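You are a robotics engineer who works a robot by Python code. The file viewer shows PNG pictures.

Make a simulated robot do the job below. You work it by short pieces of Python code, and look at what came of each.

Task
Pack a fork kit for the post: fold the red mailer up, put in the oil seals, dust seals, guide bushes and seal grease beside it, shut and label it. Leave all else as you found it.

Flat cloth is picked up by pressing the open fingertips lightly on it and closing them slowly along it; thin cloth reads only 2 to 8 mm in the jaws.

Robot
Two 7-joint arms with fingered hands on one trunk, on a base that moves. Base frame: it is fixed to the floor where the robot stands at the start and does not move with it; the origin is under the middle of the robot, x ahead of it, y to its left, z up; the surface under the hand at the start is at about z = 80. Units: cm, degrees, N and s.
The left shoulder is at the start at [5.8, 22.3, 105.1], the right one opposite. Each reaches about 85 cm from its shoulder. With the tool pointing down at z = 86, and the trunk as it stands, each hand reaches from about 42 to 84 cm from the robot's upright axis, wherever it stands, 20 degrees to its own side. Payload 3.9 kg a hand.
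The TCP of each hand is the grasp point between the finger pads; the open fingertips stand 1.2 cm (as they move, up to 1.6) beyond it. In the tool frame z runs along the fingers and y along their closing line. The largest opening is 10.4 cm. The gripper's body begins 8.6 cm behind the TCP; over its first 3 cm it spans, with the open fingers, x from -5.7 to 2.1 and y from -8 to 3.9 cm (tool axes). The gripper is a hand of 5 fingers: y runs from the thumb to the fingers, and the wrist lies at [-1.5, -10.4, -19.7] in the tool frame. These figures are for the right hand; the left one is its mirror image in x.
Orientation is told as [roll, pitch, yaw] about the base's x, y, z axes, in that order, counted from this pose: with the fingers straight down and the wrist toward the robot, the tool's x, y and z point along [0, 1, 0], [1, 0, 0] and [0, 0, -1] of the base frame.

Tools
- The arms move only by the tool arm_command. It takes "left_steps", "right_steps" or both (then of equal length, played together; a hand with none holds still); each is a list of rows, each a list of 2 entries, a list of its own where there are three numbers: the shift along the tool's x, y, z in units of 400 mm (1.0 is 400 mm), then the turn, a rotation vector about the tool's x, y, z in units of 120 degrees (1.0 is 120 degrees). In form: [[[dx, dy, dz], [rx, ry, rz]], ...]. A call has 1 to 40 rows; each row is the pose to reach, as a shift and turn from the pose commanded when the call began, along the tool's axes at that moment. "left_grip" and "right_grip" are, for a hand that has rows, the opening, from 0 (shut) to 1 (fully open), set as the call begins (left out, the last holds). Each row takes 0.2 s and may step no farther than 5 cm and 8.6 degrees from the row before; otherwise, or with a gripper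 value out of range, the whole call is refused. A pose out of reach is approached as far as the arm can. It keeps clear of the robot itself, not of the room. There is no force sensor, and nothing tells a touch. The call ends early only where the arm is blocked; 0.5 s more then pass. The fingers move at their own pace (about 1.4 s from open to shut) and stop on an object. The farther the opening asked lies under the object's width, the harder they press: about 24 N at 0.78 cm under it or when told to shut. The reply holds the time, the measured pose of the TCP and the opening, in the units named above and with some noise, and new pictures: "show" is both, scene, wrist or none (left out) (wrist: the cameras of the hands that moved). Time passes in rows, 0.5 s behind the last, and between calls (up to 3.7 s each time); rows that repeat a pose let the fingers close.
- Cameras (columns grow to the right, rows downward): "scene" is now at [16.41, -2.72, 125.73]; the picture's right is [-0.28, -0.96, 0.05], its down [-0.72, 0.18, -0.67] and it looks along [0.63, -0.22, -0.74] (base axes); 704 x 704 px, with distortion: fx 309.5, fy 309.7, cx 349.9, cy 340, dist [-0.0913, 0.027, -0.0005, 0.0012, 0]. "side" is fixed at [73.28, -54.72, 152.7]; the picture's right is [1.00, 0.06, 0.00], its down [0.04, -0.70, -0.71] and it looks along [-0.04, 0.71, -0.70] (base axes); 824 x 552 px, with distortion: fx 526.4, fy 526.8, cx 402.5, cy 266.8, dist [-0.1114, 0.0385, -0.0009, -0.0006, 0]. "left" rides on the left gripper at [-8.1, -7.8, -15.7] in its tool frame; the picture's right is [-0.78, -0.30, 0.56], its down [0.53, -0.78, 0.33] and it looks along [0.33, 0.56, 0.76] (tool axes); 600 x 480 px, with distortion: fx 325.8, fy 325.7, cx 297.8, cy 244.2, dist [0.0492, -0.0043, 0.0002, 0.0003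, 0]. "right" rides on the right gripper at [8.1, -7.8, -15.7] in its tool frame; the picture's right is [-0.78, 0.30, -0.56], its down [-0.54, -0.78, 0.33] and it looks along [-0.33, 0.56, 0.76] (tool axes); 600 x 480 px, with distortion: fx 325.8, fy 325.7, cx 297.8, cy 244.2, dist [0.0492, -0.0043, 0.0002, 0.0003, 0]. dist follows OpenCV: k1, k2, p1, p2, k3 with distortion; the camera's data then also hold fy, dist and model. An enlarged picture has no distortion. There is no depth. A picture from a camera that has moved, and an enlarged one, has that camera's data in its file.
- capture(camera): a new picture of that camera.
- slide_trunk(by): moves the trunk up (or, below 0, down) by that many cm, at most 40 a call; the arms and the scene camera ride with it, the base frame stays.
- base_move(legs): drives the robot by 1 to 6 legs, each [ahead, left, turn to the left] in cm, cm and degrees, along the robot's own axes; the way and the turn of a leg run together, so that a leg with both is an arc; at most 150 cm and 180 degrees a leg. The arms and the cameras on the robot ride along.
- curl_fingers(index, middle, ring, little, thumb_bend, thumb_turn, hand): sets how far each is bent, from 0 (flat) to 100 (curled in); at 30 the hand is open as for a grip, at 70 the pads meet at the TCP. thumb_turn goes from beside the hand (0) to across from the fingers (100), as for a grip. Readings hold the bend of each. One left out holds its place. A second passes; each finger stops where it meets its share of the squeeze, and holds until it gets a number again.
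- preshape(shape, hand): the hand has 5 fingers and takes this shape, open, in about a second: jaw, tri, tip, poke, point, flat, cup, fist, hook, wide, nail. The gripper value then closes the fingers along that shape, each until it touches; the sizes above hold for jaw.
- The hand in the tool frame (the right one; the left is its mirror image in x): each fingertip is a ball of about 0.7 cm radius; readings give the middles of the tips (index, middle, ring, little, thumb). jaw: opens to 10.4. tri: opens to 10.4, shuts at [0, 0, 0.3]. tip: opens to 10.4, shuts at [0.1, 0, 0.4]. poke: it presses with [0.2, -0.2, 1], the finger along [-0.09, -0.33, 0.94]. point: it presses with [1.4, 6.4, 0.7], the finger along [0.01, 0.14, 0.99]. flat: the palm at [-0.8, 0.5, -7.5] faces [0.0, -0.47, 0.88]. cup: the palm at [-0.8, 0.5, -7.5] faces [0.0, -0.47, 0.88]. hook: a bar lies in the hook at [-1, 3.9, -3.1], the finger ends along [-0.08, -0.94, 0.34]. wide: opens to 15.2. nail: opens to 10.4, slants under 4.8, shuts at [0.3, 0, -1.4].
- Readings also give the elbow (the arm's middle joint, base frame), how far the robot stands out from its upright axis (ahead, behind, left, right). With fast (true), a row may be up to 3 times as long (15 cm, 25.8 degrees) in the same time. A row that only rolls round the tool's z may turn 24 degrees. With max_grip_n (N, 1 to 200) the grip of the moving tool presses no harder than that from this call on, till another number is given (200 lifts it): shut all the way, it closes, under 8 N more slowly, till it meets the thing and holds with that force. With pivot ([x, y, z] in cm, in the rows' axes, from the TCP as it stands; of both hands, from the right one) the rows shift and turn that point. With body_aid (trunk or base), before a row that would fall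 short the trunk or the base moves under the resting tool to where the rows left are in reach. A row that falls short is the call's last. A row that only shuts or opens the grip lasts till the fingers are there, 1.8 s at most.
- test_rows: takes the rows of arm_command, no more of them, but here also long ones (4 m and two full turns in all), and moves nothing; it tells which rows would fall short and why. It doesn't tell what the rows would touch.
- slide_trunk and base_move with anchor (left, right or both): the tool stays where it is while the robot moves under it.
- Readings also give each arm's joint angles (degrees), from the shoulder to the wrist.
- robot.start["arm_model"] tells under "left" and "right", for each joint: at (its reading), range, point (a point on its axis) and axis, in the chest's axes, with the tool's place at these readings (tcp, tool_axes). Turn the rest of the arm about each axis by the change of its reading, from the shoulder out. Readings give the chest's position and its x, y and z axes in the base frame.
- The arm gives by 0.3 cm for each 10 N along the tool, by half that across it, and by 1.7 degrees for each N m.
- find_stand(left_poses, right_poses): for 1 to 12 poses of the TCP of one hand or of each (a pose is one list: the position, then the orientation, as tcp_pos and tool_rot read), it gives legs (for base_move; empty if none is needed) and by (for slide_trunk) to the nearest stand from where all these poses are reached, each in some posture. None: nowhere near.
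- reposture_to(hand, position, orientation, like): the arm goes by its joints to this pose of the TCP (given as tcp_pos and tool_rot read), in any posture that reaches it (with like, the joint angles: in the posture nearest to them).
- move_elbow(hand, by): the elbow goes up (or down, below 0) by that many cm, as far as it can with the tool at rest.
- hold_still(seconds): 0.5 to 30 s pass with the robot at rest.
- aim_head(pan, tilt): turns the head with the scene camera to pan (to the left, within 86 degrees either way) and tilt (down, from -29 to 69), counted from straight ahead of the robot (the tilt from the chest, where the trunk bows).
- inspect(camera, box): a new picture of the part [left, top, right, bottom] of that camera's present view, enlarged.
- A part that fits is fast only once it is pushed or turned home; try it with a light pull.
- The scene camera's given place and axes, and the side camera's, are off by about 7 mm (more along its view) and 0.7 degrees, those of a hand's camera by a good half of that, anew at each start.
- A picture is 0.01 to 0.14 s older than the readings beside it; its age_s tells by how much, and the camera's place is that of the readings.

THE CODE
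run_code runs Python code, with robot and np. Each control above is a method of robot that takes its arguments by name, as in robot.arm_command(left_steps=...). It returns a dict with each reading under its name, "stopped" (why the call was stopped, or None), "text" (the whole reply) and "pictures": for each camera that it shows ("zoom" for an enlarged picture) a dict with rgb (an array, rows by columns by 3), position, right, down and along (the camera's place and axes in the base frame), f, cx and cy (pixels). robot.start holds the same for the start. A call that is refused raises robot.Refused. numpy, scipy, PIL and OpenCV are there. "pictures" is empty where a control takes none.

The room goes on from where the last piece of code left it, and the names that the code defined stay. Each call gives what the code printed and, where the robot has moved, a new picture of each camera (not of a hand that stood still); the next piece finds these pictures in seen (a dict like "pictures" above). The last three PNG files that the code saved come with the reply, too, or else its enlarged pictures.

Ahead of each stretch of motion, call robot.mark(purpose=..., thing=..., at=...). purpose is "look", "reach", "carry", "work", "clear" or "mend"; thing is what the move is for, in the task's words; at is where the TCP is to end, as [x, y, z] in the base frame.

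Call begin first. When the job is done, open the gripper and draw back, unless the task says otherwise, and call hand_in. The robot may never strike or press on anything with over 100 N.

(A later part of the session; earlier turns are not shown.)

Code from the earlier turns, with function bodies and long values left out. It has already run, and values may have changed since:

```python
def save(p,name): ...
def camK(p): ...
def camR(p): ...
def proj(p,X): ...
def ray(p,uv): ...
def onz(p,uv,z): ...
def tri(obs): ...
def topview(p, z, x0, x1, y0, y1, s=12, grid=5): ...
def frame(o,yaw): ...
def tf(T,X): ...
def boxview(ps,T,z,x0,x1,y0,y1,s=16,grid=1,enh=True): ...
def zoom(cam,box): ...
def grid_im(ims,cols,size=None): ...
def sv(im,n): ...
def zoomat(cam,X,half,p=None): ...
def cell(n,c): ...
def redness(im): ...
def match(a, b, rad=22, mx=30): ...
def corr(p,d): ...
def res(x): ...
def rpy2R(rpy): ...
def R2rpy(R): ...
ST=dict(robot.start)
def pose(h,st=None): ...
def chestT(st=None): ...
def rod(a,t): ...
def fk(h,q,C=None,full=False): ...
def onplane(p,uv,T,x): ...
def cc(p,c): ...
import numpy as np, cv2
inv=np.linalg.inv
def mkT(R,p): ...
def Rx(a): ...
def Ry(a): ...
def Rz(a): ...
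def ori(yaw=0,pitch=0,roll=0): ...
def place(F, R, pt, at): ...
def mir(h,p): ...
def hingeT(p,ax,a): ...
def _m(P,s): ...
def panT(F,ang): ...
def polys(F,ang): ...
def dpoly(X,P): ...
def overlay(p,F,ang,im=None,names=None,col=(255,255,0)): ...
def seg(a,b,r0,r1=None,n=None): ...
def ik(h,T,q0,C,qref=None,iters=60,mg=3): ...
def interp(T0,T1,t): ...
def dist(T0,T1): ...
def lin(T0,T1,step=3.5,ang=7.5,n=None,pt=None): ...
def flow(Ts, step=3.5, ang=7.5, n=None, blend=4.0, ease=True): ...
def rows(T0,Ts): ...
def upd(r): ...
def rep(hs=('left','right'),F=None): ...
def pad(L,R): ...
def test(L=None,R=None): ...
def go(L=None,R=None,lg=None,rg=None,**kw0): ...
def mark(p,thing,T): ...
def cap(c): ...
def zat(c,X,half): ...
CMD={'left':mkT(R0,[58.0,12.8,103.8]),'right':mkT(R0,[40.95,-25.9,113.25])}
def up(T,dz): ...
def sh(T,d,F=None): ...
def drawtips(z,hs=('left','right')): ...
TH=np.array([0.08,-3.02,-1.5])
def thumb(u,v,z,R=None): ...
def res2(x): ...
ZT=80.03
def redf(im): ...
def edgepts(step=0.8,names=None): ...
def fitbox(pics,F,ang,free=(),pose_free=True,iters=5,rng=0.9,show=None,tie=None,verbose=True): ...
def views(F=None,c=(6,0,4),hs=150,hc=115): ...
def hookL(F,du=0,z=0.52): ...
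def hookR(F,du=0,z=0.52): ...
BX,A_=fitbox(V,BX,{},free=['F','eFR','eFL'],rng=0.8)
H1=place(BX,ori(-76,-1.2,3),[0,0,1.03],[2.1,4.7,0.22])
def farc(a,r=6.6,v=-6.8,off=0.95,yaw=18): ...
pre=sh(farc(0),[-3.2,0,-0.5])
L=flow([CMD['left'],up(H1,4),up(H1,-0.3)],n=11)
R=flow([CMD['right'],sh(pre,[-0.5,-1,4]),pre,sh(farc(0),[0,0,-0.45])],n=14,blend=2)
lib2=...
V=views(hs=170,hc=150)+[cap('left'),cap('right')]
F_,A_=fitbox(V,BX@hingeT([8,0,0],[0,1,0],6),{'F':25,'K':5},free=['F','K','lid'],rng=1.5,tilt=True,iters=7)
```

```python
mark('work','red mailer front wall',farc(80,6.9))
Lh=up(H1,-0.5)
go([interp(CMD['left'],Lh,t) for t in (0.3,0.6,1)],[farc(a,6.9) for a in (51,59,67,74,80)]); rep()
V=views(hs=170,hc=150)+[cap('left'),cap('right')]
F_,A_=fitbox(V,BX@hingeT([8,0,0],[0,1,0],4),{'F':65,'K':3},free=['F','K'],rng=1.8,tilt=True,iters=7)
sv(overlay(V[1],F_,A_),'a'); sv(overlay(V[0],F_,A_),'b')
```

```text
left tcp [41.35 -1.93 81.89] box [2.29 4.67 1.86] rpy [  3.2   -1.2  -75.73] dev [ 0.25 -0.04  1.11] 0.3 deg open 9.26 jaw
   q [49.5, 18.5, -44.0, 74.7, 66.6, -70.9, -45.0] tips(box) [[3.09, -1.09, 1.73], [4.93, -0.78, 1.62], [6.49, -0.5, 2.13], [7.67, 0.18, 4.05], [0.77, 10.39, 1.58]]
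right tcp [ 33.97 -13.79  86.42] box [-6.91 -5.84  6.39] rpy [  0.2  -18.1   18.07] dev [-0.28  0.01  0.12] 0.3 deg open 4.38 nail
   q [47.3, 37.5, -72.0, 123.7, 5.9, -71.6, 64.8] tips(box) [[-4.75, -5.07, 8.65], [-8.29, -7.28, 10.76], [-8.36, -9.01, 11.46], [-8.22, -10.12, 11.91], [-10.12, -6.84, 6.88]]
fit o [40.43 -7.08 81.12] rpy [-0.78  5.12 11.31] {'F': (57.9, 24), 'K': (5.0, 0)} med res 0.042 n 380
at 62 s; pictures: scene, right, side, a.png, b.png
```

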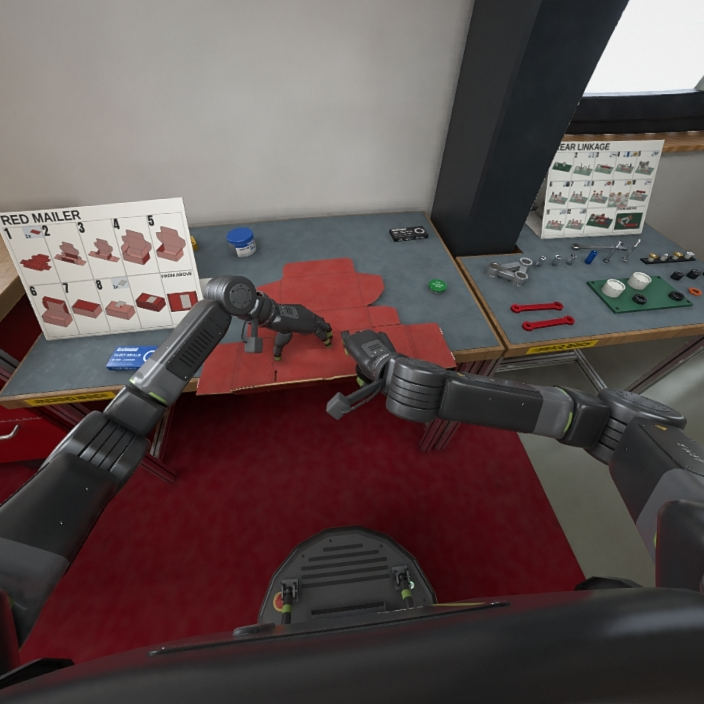

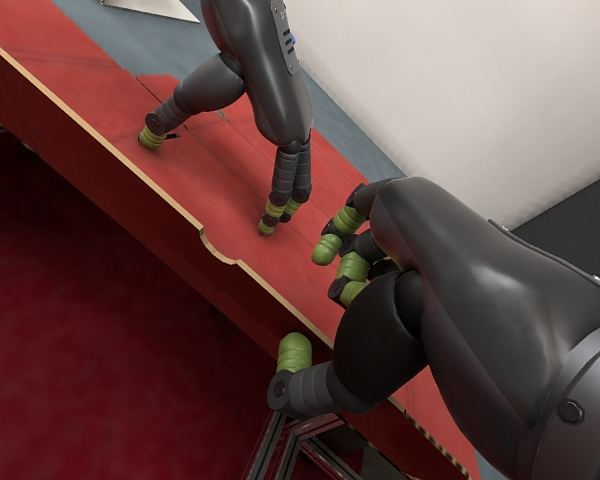

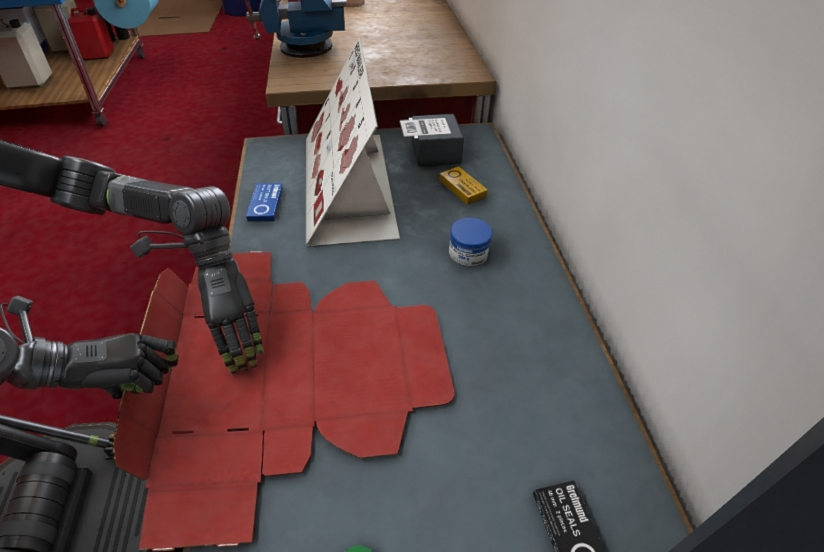

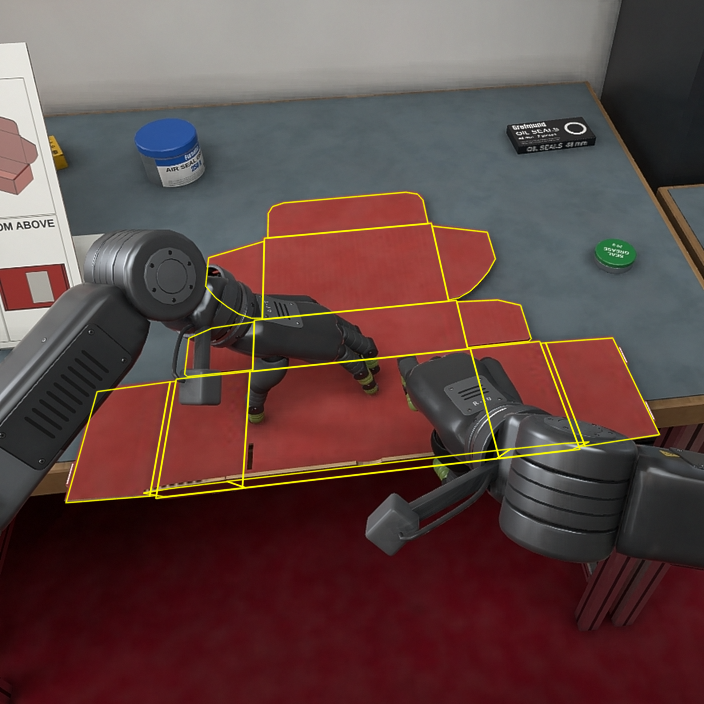

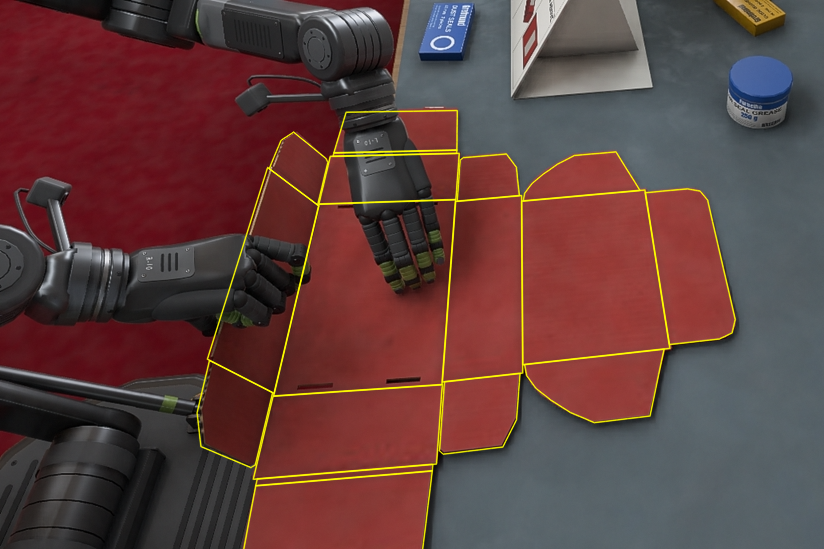

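```python
BXp=BX.copy(); BX=frame([40.4,-7.05,ZT],10.8)
mark('work','red mailer front wall',farc(112,6.3,yaw=16.5))
go(R=[farc(a,r,v=-6.5,yaw=16.5) for a,r in ((84,6.7),(92,6.5),(100,6.4),(107,6.3),(112,6.3))]); rep()
V=views(hs=170,hc=150)+[cap('left'),cap('right')]
F_,A_=fitbox(V,BX@hingeT([8,0,0],[0,1,0],2),{'F':102,'K':2},free=['F','K'],rng=1.8,tilt=True,iters=7)
sv(overlay(V[1],F_,A_),'a'); sv(overlay(V[0],F_,A_),'b')
```

```text
left tcp [41.15 -1.83 81.32] box [1.71 4.99 1.29] rpy [  3.1  -1.2 -77.4] dev [0.07 0.09 0.54] 0.1 deg open 9.05 jaw
   q [49.2, 18.5, -44.1, 74.3, 66.7, -70.7, -45.6] tips(box) [[2.34, -0.79, 1.17], [3.93, -0.42, 1.07], [5.76, -0.3, 1.56], [6.96, 0.34, 3.47], [0.46, 10.43, 1.05]]
right tcp [ 38.52 -13.2   85.69] box [-3.   -5.69  5.66] rpy [  0.1 -15.2  16.4] dev [ 0.02 -0.05  0.  ] 0.2 deg open 4.38 nail
   q [51.6, 35.0, -71.2, 114.0, 13.3, -67.3, 61.2] tips(box) [[-0.71, -4.96, 7.8], [-4.2, -7.02, 10.11], [-4.29, -8.74, 10.85], [-4.16, -9.85, 11.31], [-6.01, -6.51, 6.31]]
fit o [39.63 -7.81 81.15] rpy [ 0.31 11.01 12.96] {'F': (101.9, 9), 'K': (11.1, 0)} med res 0.092 n 87
at 64 s; pictures: scene, right, left, side, a.png, b.png
```

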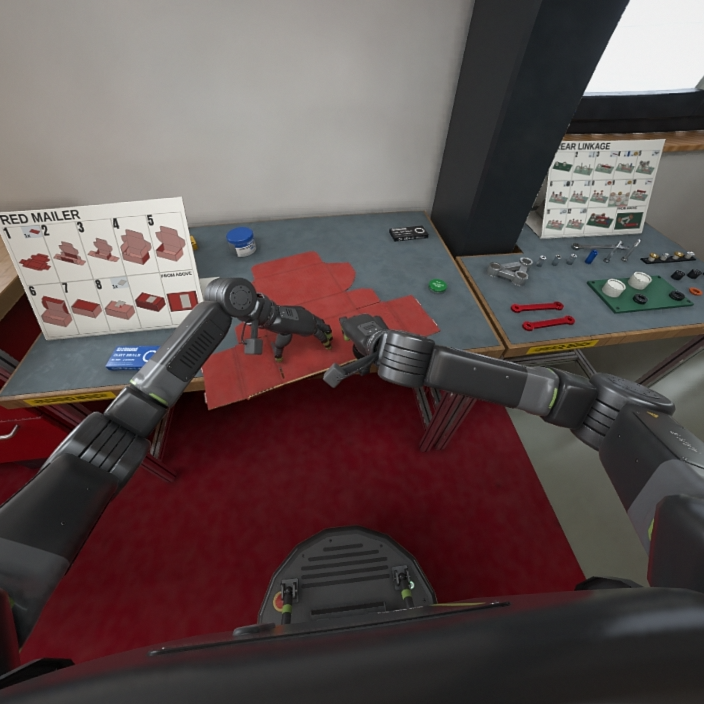

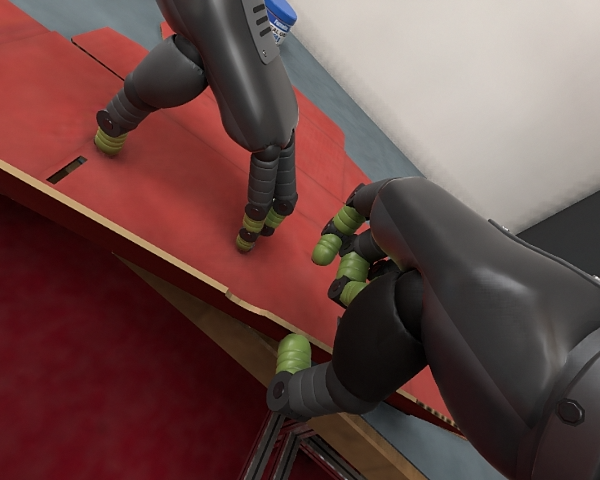

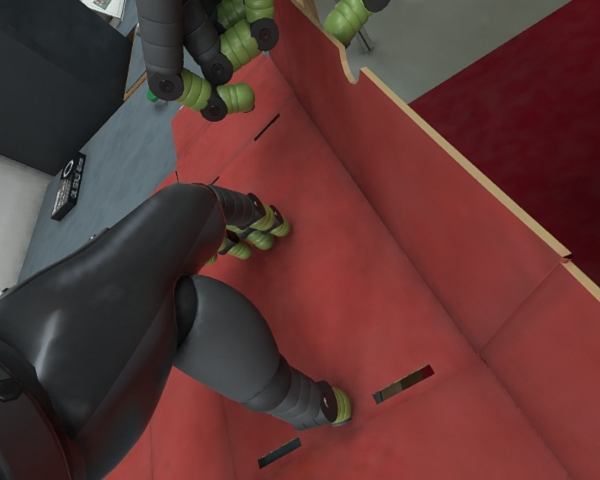

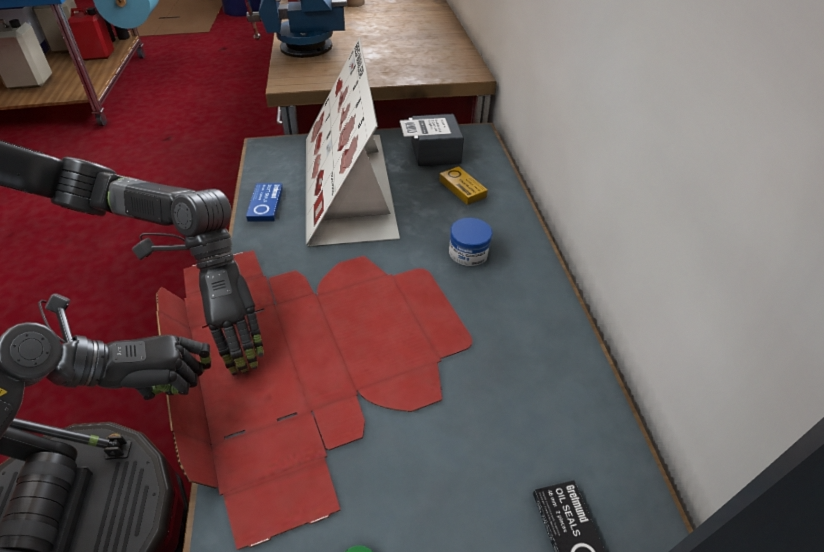

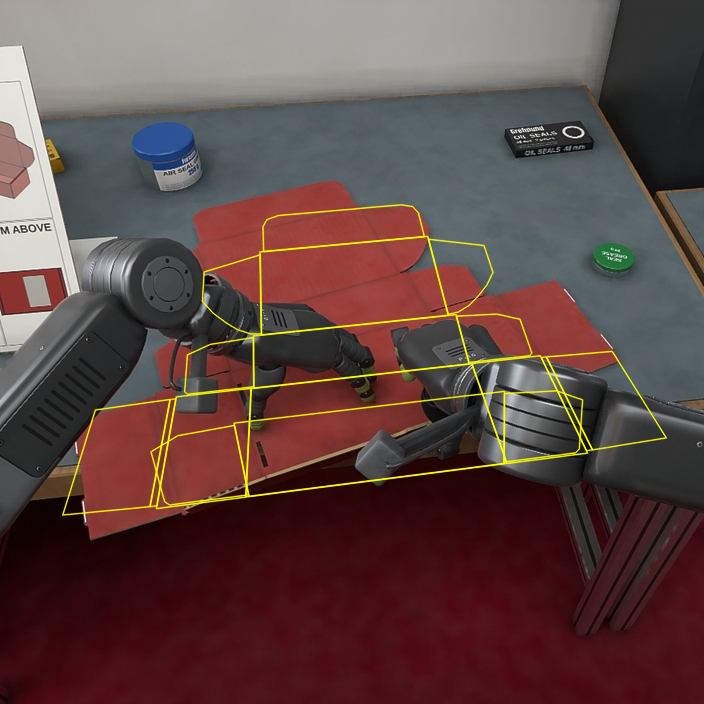

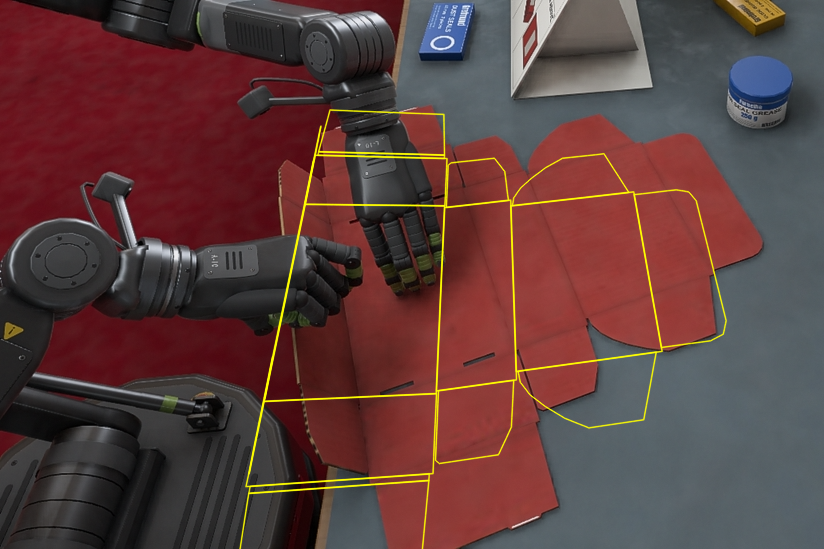

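```python
sd=cap('side'); 
pw=onz(sd,[(237,548),(339,512),(471,345),(431,269),(364,436)],ZT+0.2); print(pw)
pm=np.array([(-7.05,-27.95),(7.05,-27.95),(36.8,-9.8),(36.8,9.8),(13.6,-19)])
def rigid2(pm,pw):
    a=pm-pm.mean(0); b=pw[:,:2]-pw[:,:2].mean(0); t=np.arctan2((a[:,0]*b[:,1]-a[:,1]*b[:,0]).sum(),(a*b).sum())
    F=frame([0,0,ZT],np.degrees(t)); F[:2,3]=pw[:,:2].mean(0)-F[:2,:2]@pm.mean(0); return F
F0=rigid2(pm,pw)
V=views(F0,hs=170,hc=150)+[cap('left'),cap('right')]
F_,A_=fitbox(V,F0,{'F':62},free=['F'],rng=1.8,iters=7)
BX=F_; rep()
sv(overlay(V[0],F_,A_),'a'); sv(grid_im([overlay(V[2],F_,A_),overlay(V[3],F_,A_)],2),'b')
print(ST['left_fingertips'],ST['right_fingertips'])
```

```text
[[ 50.92 -33.77  80.23]
 [ 63.43 -27.89  80.23]
 [ 81.64   1.8   80.23]
 [ 74.22  19.78  80.23]
 [ 65.46 -16.38  80.23]]
fit o [44.76 -5.69 80.15] rpy [-0.    0.   28.02] {'F': (58.6, 35)} med res 0.060 n 470
left tcp [41.15 -1.83 81.32] box [-1.38  5.1   1.17] rpy [  3.1   -1.2  -94.62] dev [0.1  0.07 0.54] 0.1 deg open 9.05 jaw
   q [49.2, 18.5, -44.1, 74.3, 66.7, -70.7, -45.6] tips(box) [[-2.49, -0.6, 1.04], [-0.86, -0.71, 0.95], [0.92, -1.15, 1.44], [2.26, -0.88, 3.35], [-0.96, 10.67, 0.93]]
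right tcp [ 38.52 -13.2   85.69] box [-9.04 -3.7   5.54] rpy [  0.1  -15.2   -0.82] dev [ 0.   -0.05  0.  ] 0.2 deg open 4.38 nail
   q [51.6, 35.0, -71.2, 114.0, 13.3, -67.3, 61.2] tips(box) [[-6.64, -3.67, 7.68], [-10.58, -4.61, 9.99], [-11.18, -6.23, 10.72], [-11.38, -7.32, 11.19], [-12.16, -3.6, 6.19]]
[[-0.66, 5.77, 0.21], [0.96, 5.75, 0.39], [2.8, 6.05, 0.01], [4.21, 5.72, -1.84], [-0.04, -5.59, 0.12]] [[0.06, 2.88, -1.44], [-0.93, -0.31, -4.7], [-2.55, -0.67, -5.56], [-3.65, -0.73, -6.06], [0.06, -2.84, -1.45]]
at 66 s; pictures: a.png, b.png
```

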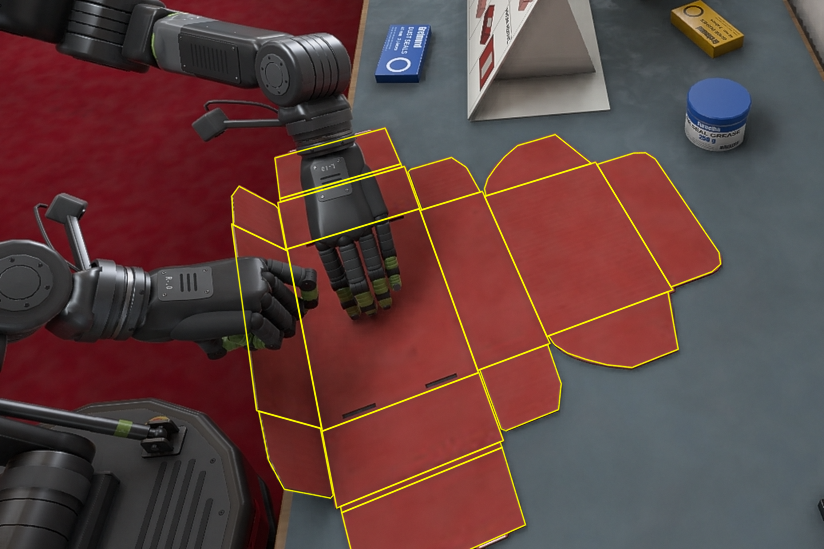

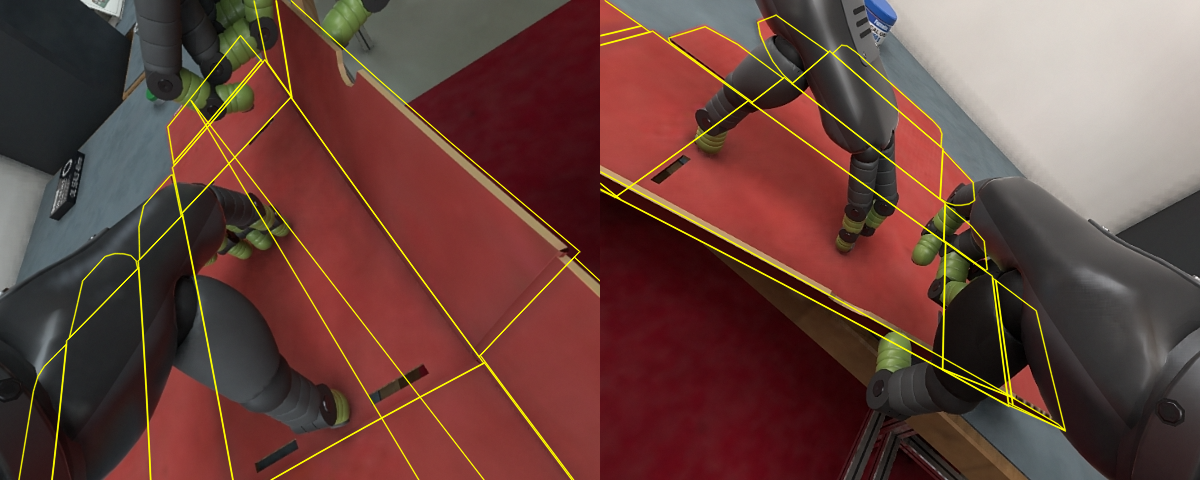

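```python
BX=BX.copy(); BX[2,3]=ZT; BX=frame(BX[:3,3],28.02)
IFL=np.array([1.4,10.6,-3.0])
H2=place(BX,ori(-88,-0.8,14),[-0.35,-0.04,0.95],[1.6,1.0,0.3])
print(tf(inv(BX)@H2,[[-0.61,5.83,0.31],[1.13,5.85,0.47],[2.8,6.05,0.01],[4.21,5.72,-1.84],[-0.1,-5.91,0.17]]))
P1=place(BX,ori(5,-12),IFL,[-16.5,-0.5,6.0])
r0=CMD['right']; l0=CMD['left']
R=flow([r0,sh(r0,[-2.8,0,1.2]),sh(r0,[-6,0,3]),P1],n=11,blend=1.5)
L=[l0]*3+flow([l0,up(l0,2.2),up(H2,1.6),up(H2,-0.65)],n=9,blend=1.0)
mark('mend','red mailer front wall',P1)
go(L,R)
r=upd(robot.curl_fingers(index=0,middle=100,ring=100,little=100,thumb_bend=20,thumb_turn=0,hand='right'))
rep(); print(ST['right_fingertips'])
V=views(hs=170,hc=150)+[cap('left'),cap('right')]
F_,A_=fitbox(V,BX,{'F':52},free=['F'],rng=1.8,iters=7)
sv(grid_im([overlay(V[2],F_,A_),overlay(V[3],F_,A_)],2),'b'); sv(zat('side',pose('right')[:3,3]+[3,0,4],55)['rgb'],'a')
```

```text
[[ 1.4  -4.87  0.94]
 [ 3.12 -4.83  1.21]
 [ 4.64 -4.96  2.06]
 [ 5.55 -4.57  4.19]
 [ 1.45  6.88  1.04]]
left tcp [45.8  -4.22 81.32] box [1.61 0.81 1.29] rpy [ 13.9   -1.6  -88.02] dev [-0.1  -0.17  0.63] 0.8 deg open 9.96 jaw
   q [50.0, 14.1, -47.2, 73.4, 52.4, -61.0, -38.1] tips(box) [[1.32, -4.58, 0.91], [2.94, -5.02, 1.37], [4.53, -5.12, 2.12], [5.44, -4.7, 4.25], [1.4, 6.92, 1.0]]
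right tcp [ 23.12 -20.27  81.3 ] box [-25.96  -2.71   1.27] rpy [  0.1  -12.     4.98] dev [0.13 0.04 0.41] 0.1 deg open 10.0 fingers
   q [35.4, 51.2, -78.6, 137.7, -2.6, -68.3, 67.3] tips(box) [[-20.71, -1.35, 3.16], [-27.67, -3.84, 6.78], [-27.89, -5.28, 7.22], [-27.93, -6.51, 7.6], [-31.81, -1.62, 0.06]]
[[0.9, 5.62, -0.74], [-0.97, -0.62, -5.77], [-2.39, -0.87, -6.27], [-3.61, -0.93, -6.68], [1.59, -5.86, -0.01]]
fit o [44.84 -5.68 80.14] rpy [ 0.   -0.   28.19] {'F': (38.2, 24)} med res 0.052 n 396
at 71 s; pictures: scene, right, left, side, b.png, a.png
```

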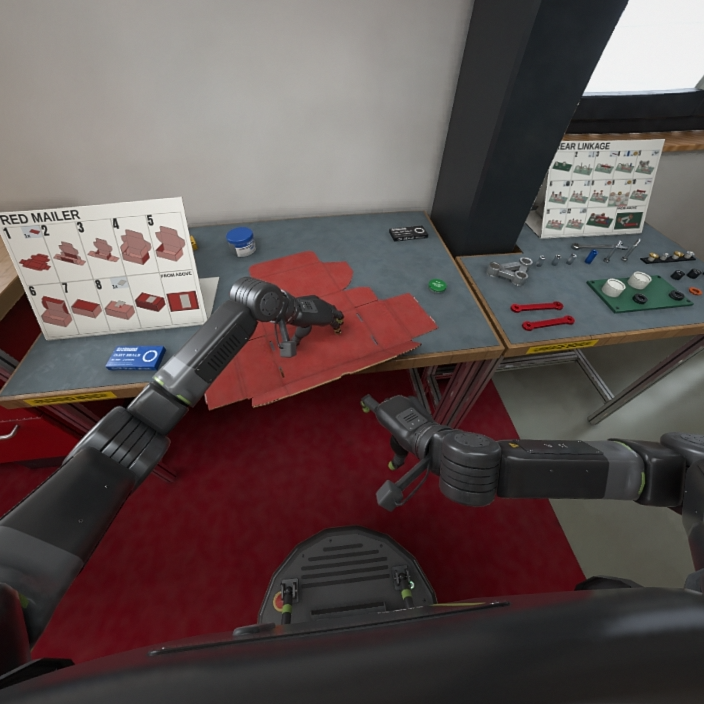

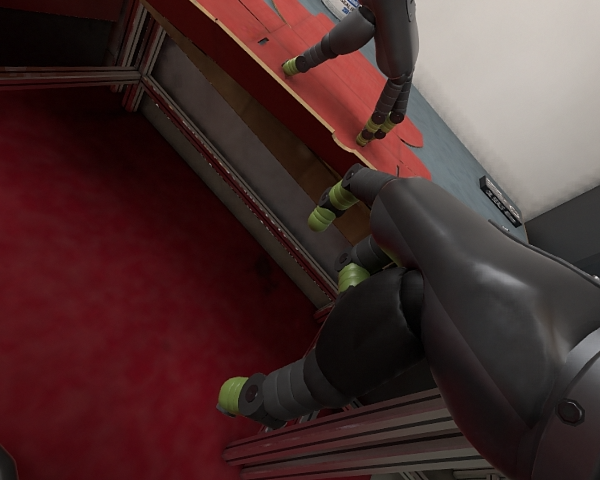

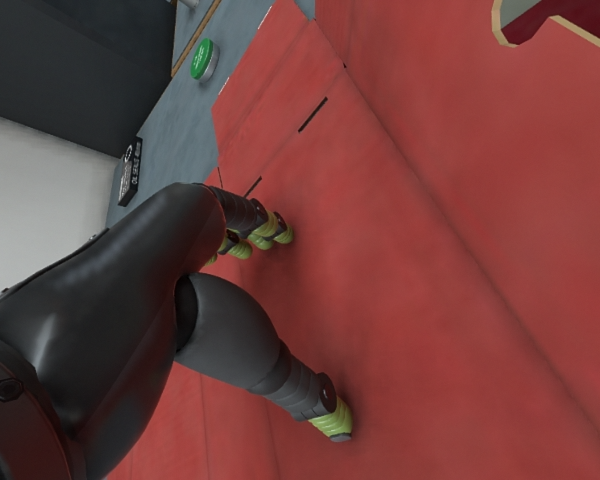

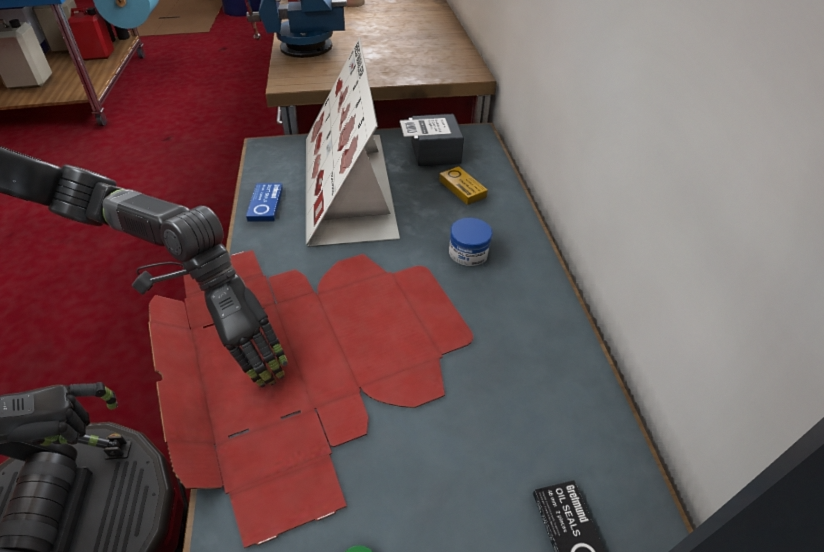

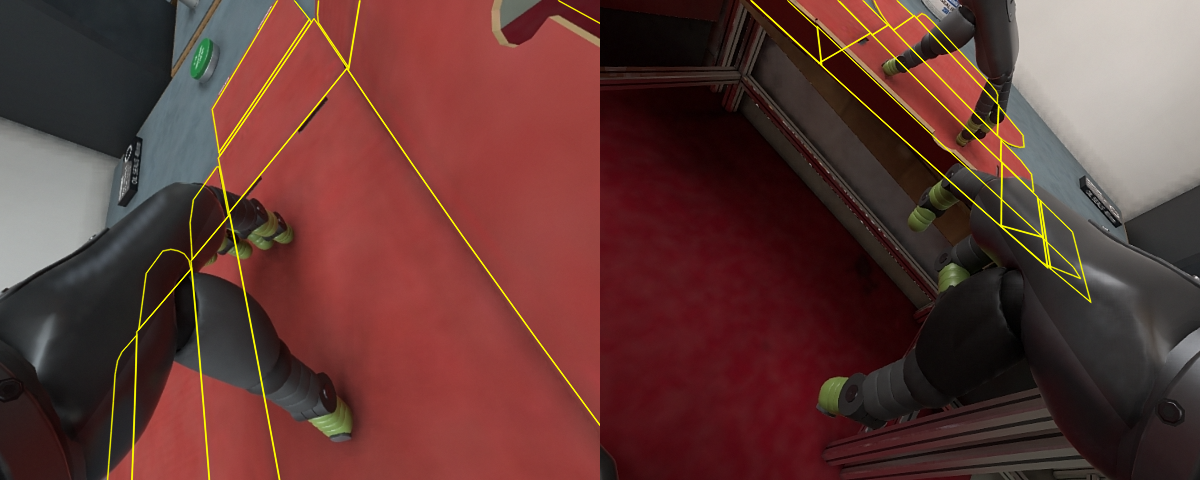

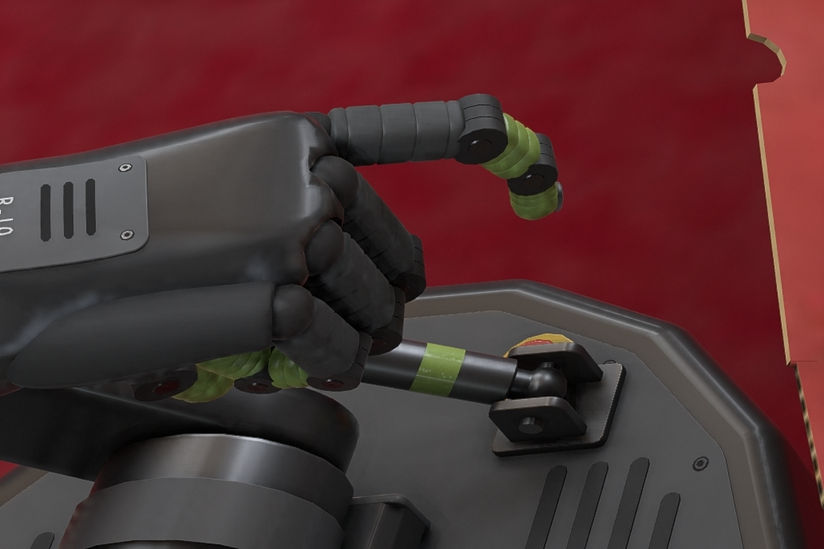

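```python
def fresh(): return upd(robot.hold_still(seconds=0.5))
fresh(); rep(); print(ST['right_fingertips'],ST['right_bend'])
zA=zat('side',pose('right')[:3,3]+[3,0,4],60); sv(drawtips(zA),'a')
zB=zat('scene',pose('right')[:3,3]+[3,0,4],60); sv(drawtips(zB),'b'); sv(drawtips(cap('right')),'c')
```

```text
left tcp [45.8  -4.17 81.34] box [1.63 0.85 1.31] rpy [ 13.9   -1.6  -88.02] dev [-0.08 -0.12  0.65] 0.8 deg open 10.17 jaw
   q [50.0, 14.1, -47.1, 73.5, 52.4, -61.0, -38.0] tips(box) [[1.32, -4.42, 0.88], [2.96, -4.97, 1.39], [4.56, -5.08, 2.14], [5.47, -4.66, 4.27], [1.43, 6.86, 1.01]]
right tcp [ 23.11 -20.26  81.3 ] box [-25.96  -2.69   1.27] rpy [  0.1  -12.     4.98] dev [0.13 0.05 0.41] 0.1 deg open 12.83 fingers
   q [35.4, 51.2, -78.6, 137.7, -2.6, -68.3, 67.3] tips(box) [[-19.03, -1.13, 4.15], [-27.67, -3.82, 6.78], [-27.9, -5.27, 7.22], [-27.93, -6.5, 7.6], [-32.95, -1.15, 0.14]]
[[0.96, 7.48, -1.35], [-0.97, -0.62, -5.77], [-2.39, -0.87, -6.27], [-3.61, -0.93, -6.68], [2.14, -6.92, -0.31]] [22.0, 100.0, 100.0, 100.0, 23.0, 88.0]
at 71 s; pictures: scene, right, side, a.png, b.png, c.png
```

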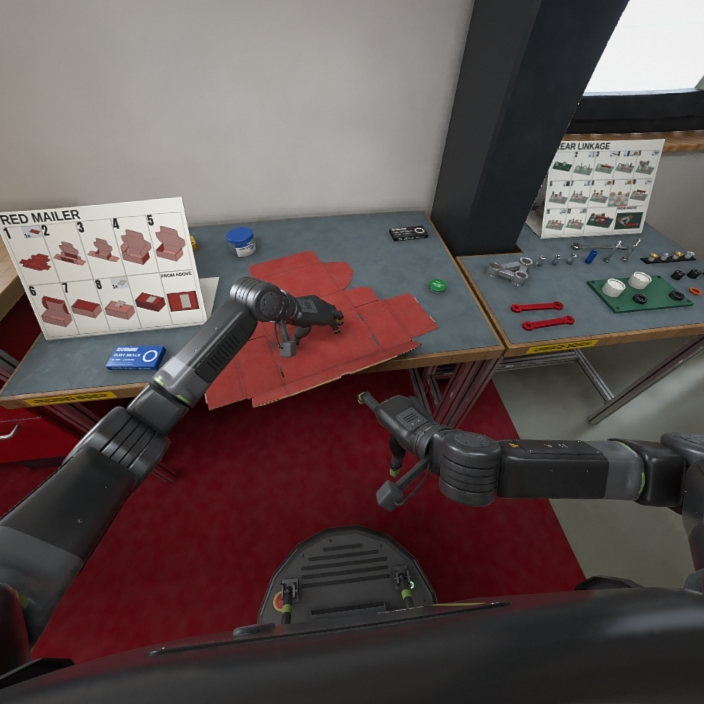

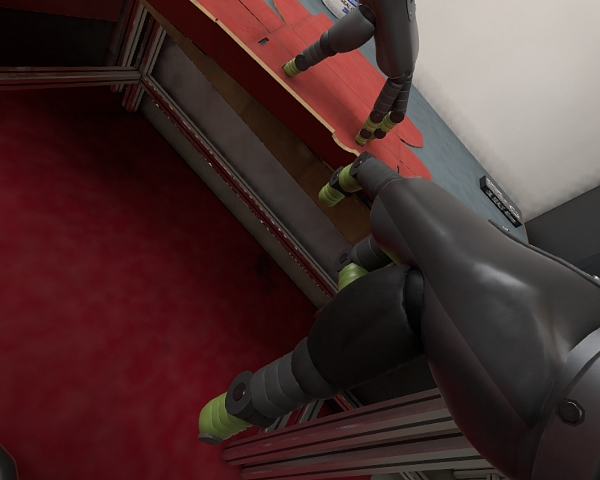

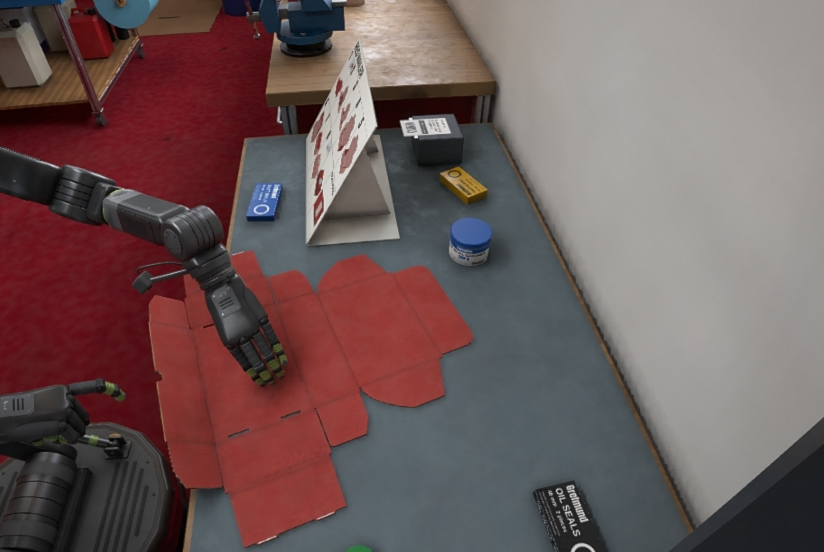

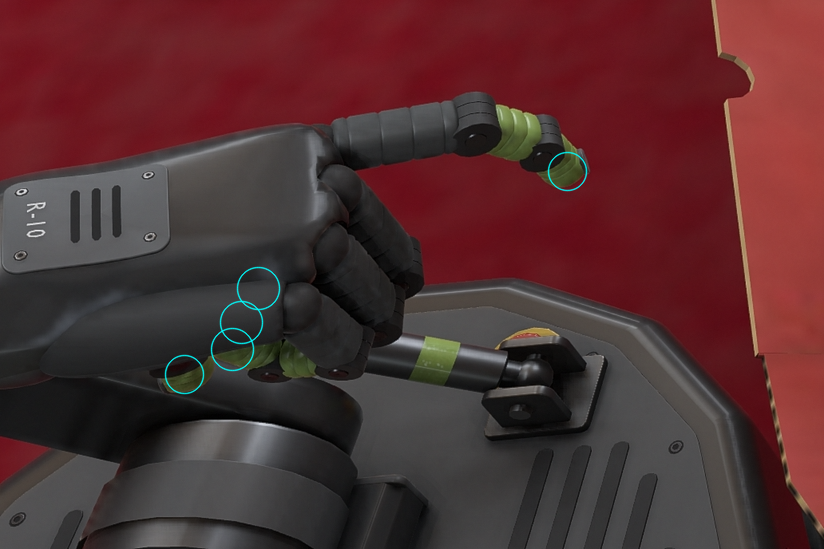

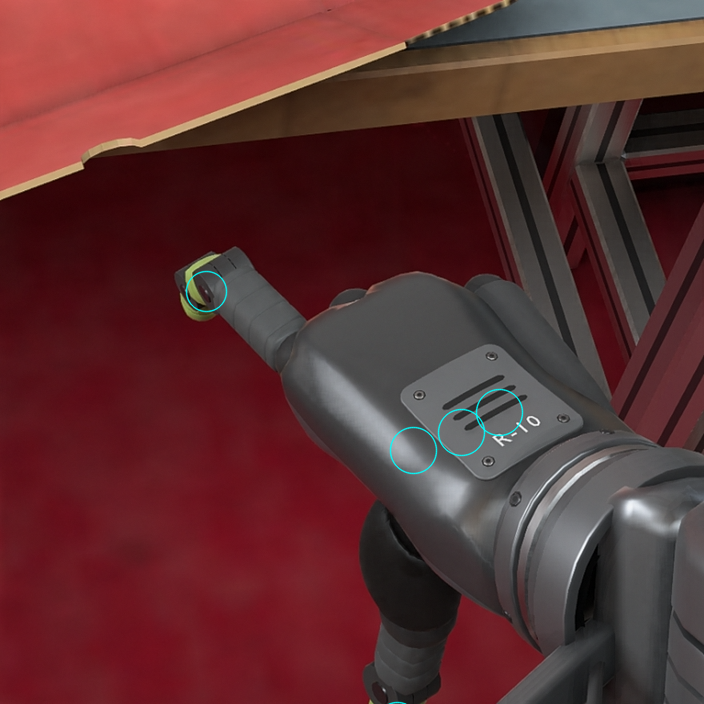

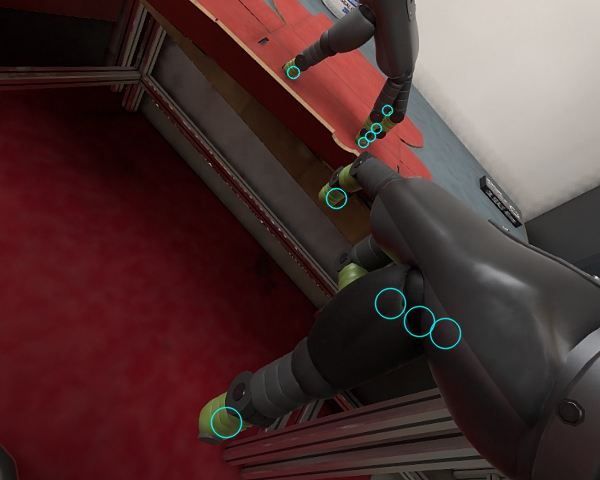

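```python
upd(robot.hold_still(seconds=2.5)); rep(['right']); print(ST['clock'],ST['right_fingertips'],ST['right_bend'])
zA=zat('side',pose('right')[:3,3]+[3,0,4],60); sv(drawtips(zA),'a')
zB=zat('scene',pose('right')[:3,3]+[3,0,4],60); sv(drawtips(zB),'b')
```

```text
right tcp [ 23.1  -20.25  81.31] box [-25.96  -2.68   1.28] rpy [  0.1  -12.     4.98] dev [0.12 0.07 0.42] 0.1 deg open 15.71 fingers
   q [35.4, 51.2, -78.6, 137.7, -2.6, -68.3, 67.3] tips(box) [[-17.18, -0.84, 5.74], [-27.68, -3.81, 6.79], [-27.9, -5.26, 7.23], [-27.94, -6.49, 7.61], [-33.12, 5.65, 4.21]]
73.7 [[1.07, 9.64, -2.51], [-0.97, -0.62, -5.77], [-2.39, -0.87, -6.27], [-3.61, -0.93, -6.68], [8.93, -5.66, -4.18]] [0.0, 100.0, 100.0, 100.0, 25.0, 36.0]
at 74 s; pictures: scene, right, side, a.png, b.png
```

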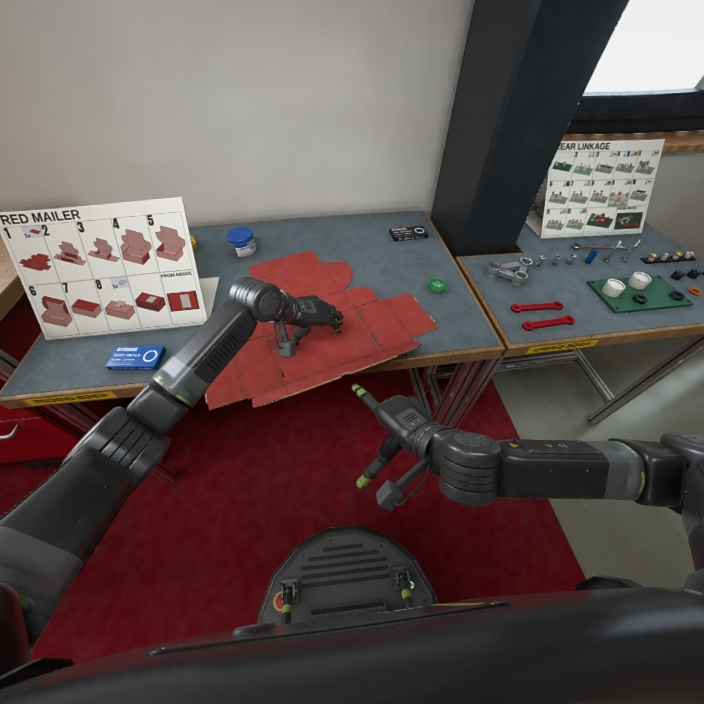

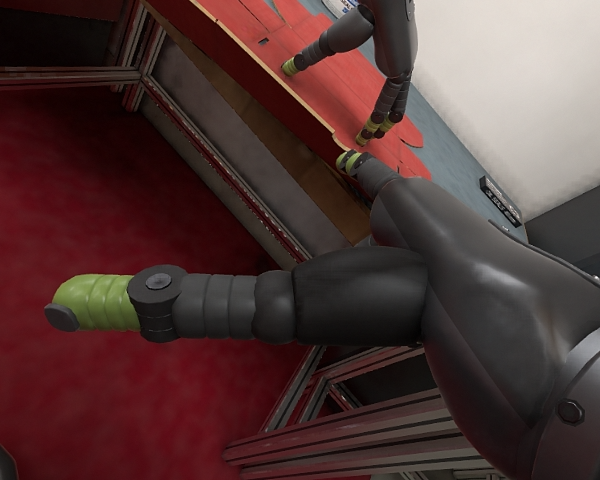

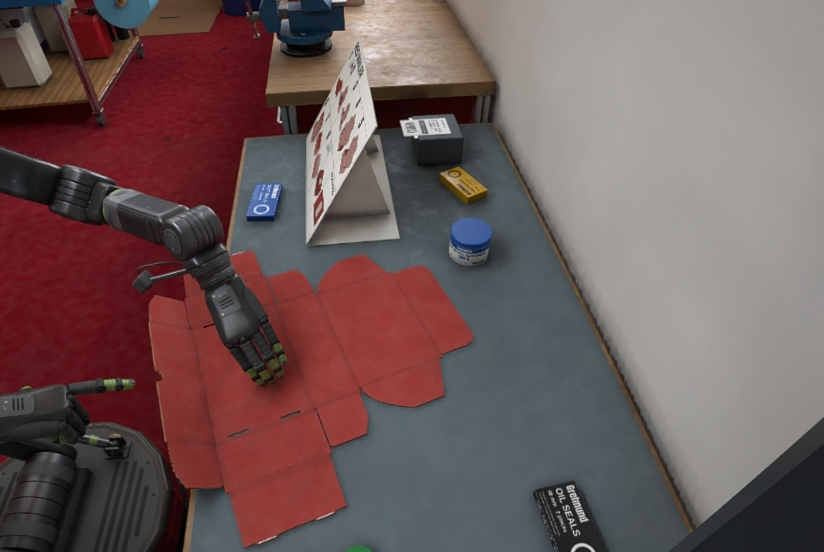

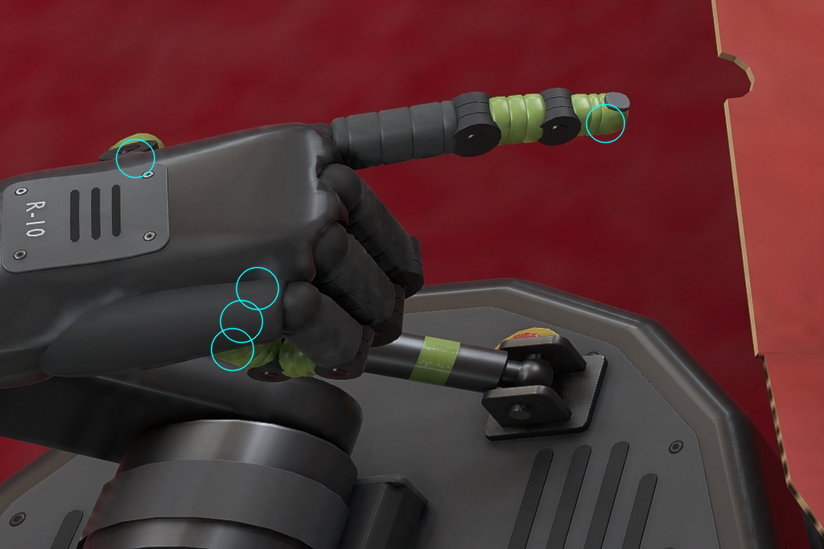

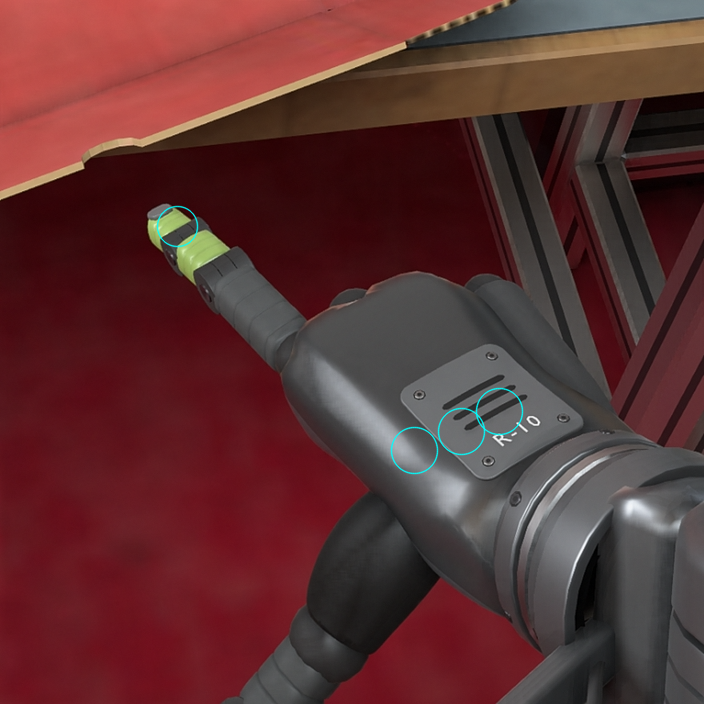

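```python
CMD['right']=mkT(CMD['right'][:3,:3],pose('right')[:3,3])
BX=frame([44.84,-5.68,ZT],28.19)
IFL=np.array([1.25,9.64,-2.51])
def farc(a,r=6.4,v=-2.2,off=0.85,yaw=3):
    p=-25+15*np.clip((a-40)/70,0,1); t=np.radians(a)
    return place(BX,ori(yaw,p),IFL,[-7.69-r*np.cos(t)-off*np.sin(t),v,0.13+r*np.sin(t)-off*np.cos(t)])
R=flow([CMD['right'],sh(farc(32),[-2,0,-0.4]),farc(32)],n=5,blend=1.5,ease=False)
mark('work','red mailer front wall',farc(115))
R+= [farc(a) for a in (42,52,62,72,82,91,99,106,111,115)]
go(R=R); rep(); print(ST['right_fingertips'])
V=views(hs=170,hc=150)+[cap('left'),cap('right')]
F_,A_=fitbox(V,BX,{'F':108},free=['F'],rng=1.5,iters=7)
sv(grid_im([overlay(V[2],F_,A_),overlay(V[3],F_,A_)],2),'b'); sv(overlay(V[0],F_,A_),'a')
```

```text
left tcp [45.95 -4.01 81.27] box [1.77 0.95 1.24] rpy [ 13.9   -0.8  -88.29] dev [ 0.13 -0.05  0.58] 0.2 deg open 9.14 jaw
   q [50.4, 14.0, -47.5, 73.2, 52.1, -61.6, -37.9] tips(box) [[1.45, -4.83, 0.87], [3.08, -5.06, 1.27], [4.67, -5.01, 1.99], [5.58, -4.62, 4.12], [1.6, 6.63, 1.04]]
right tcp [ 33.64 -16.25  81.8 ] box [-14.86  -4.03   1.77] rpy [-0.2  -9.7   2.91] dev [-0.13 -0.1  -0.37] 0.4 deg open 15.81 fingers
   q [49.0, 41.3, -75.6, 119.4, 15.2, -65.0, 60.9] tips(box) [[-5.89, -2.3, 5.86], [-16.4, -5.05, 7.36], [-16.7, -6.49, 7.72], [-16.72, -7.71, 8.21], [-20.27, 6.48, 9.4]]
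[[1.26, 9.61, -2.51], [-0.97, -0.62, -5.77], [-2.39, -0.93, -6.19], [-3.61, -0.93, -6.68], [10.74, -3.51, -8.38]]
fit o [44.81 -5.37 80.03] rpy [-0.   -0.   28.17] {'F': (101.3, 13)} med res 0.091 n 67
at 78 s; pictures: scene, right, left, side, b.png, a.png
```

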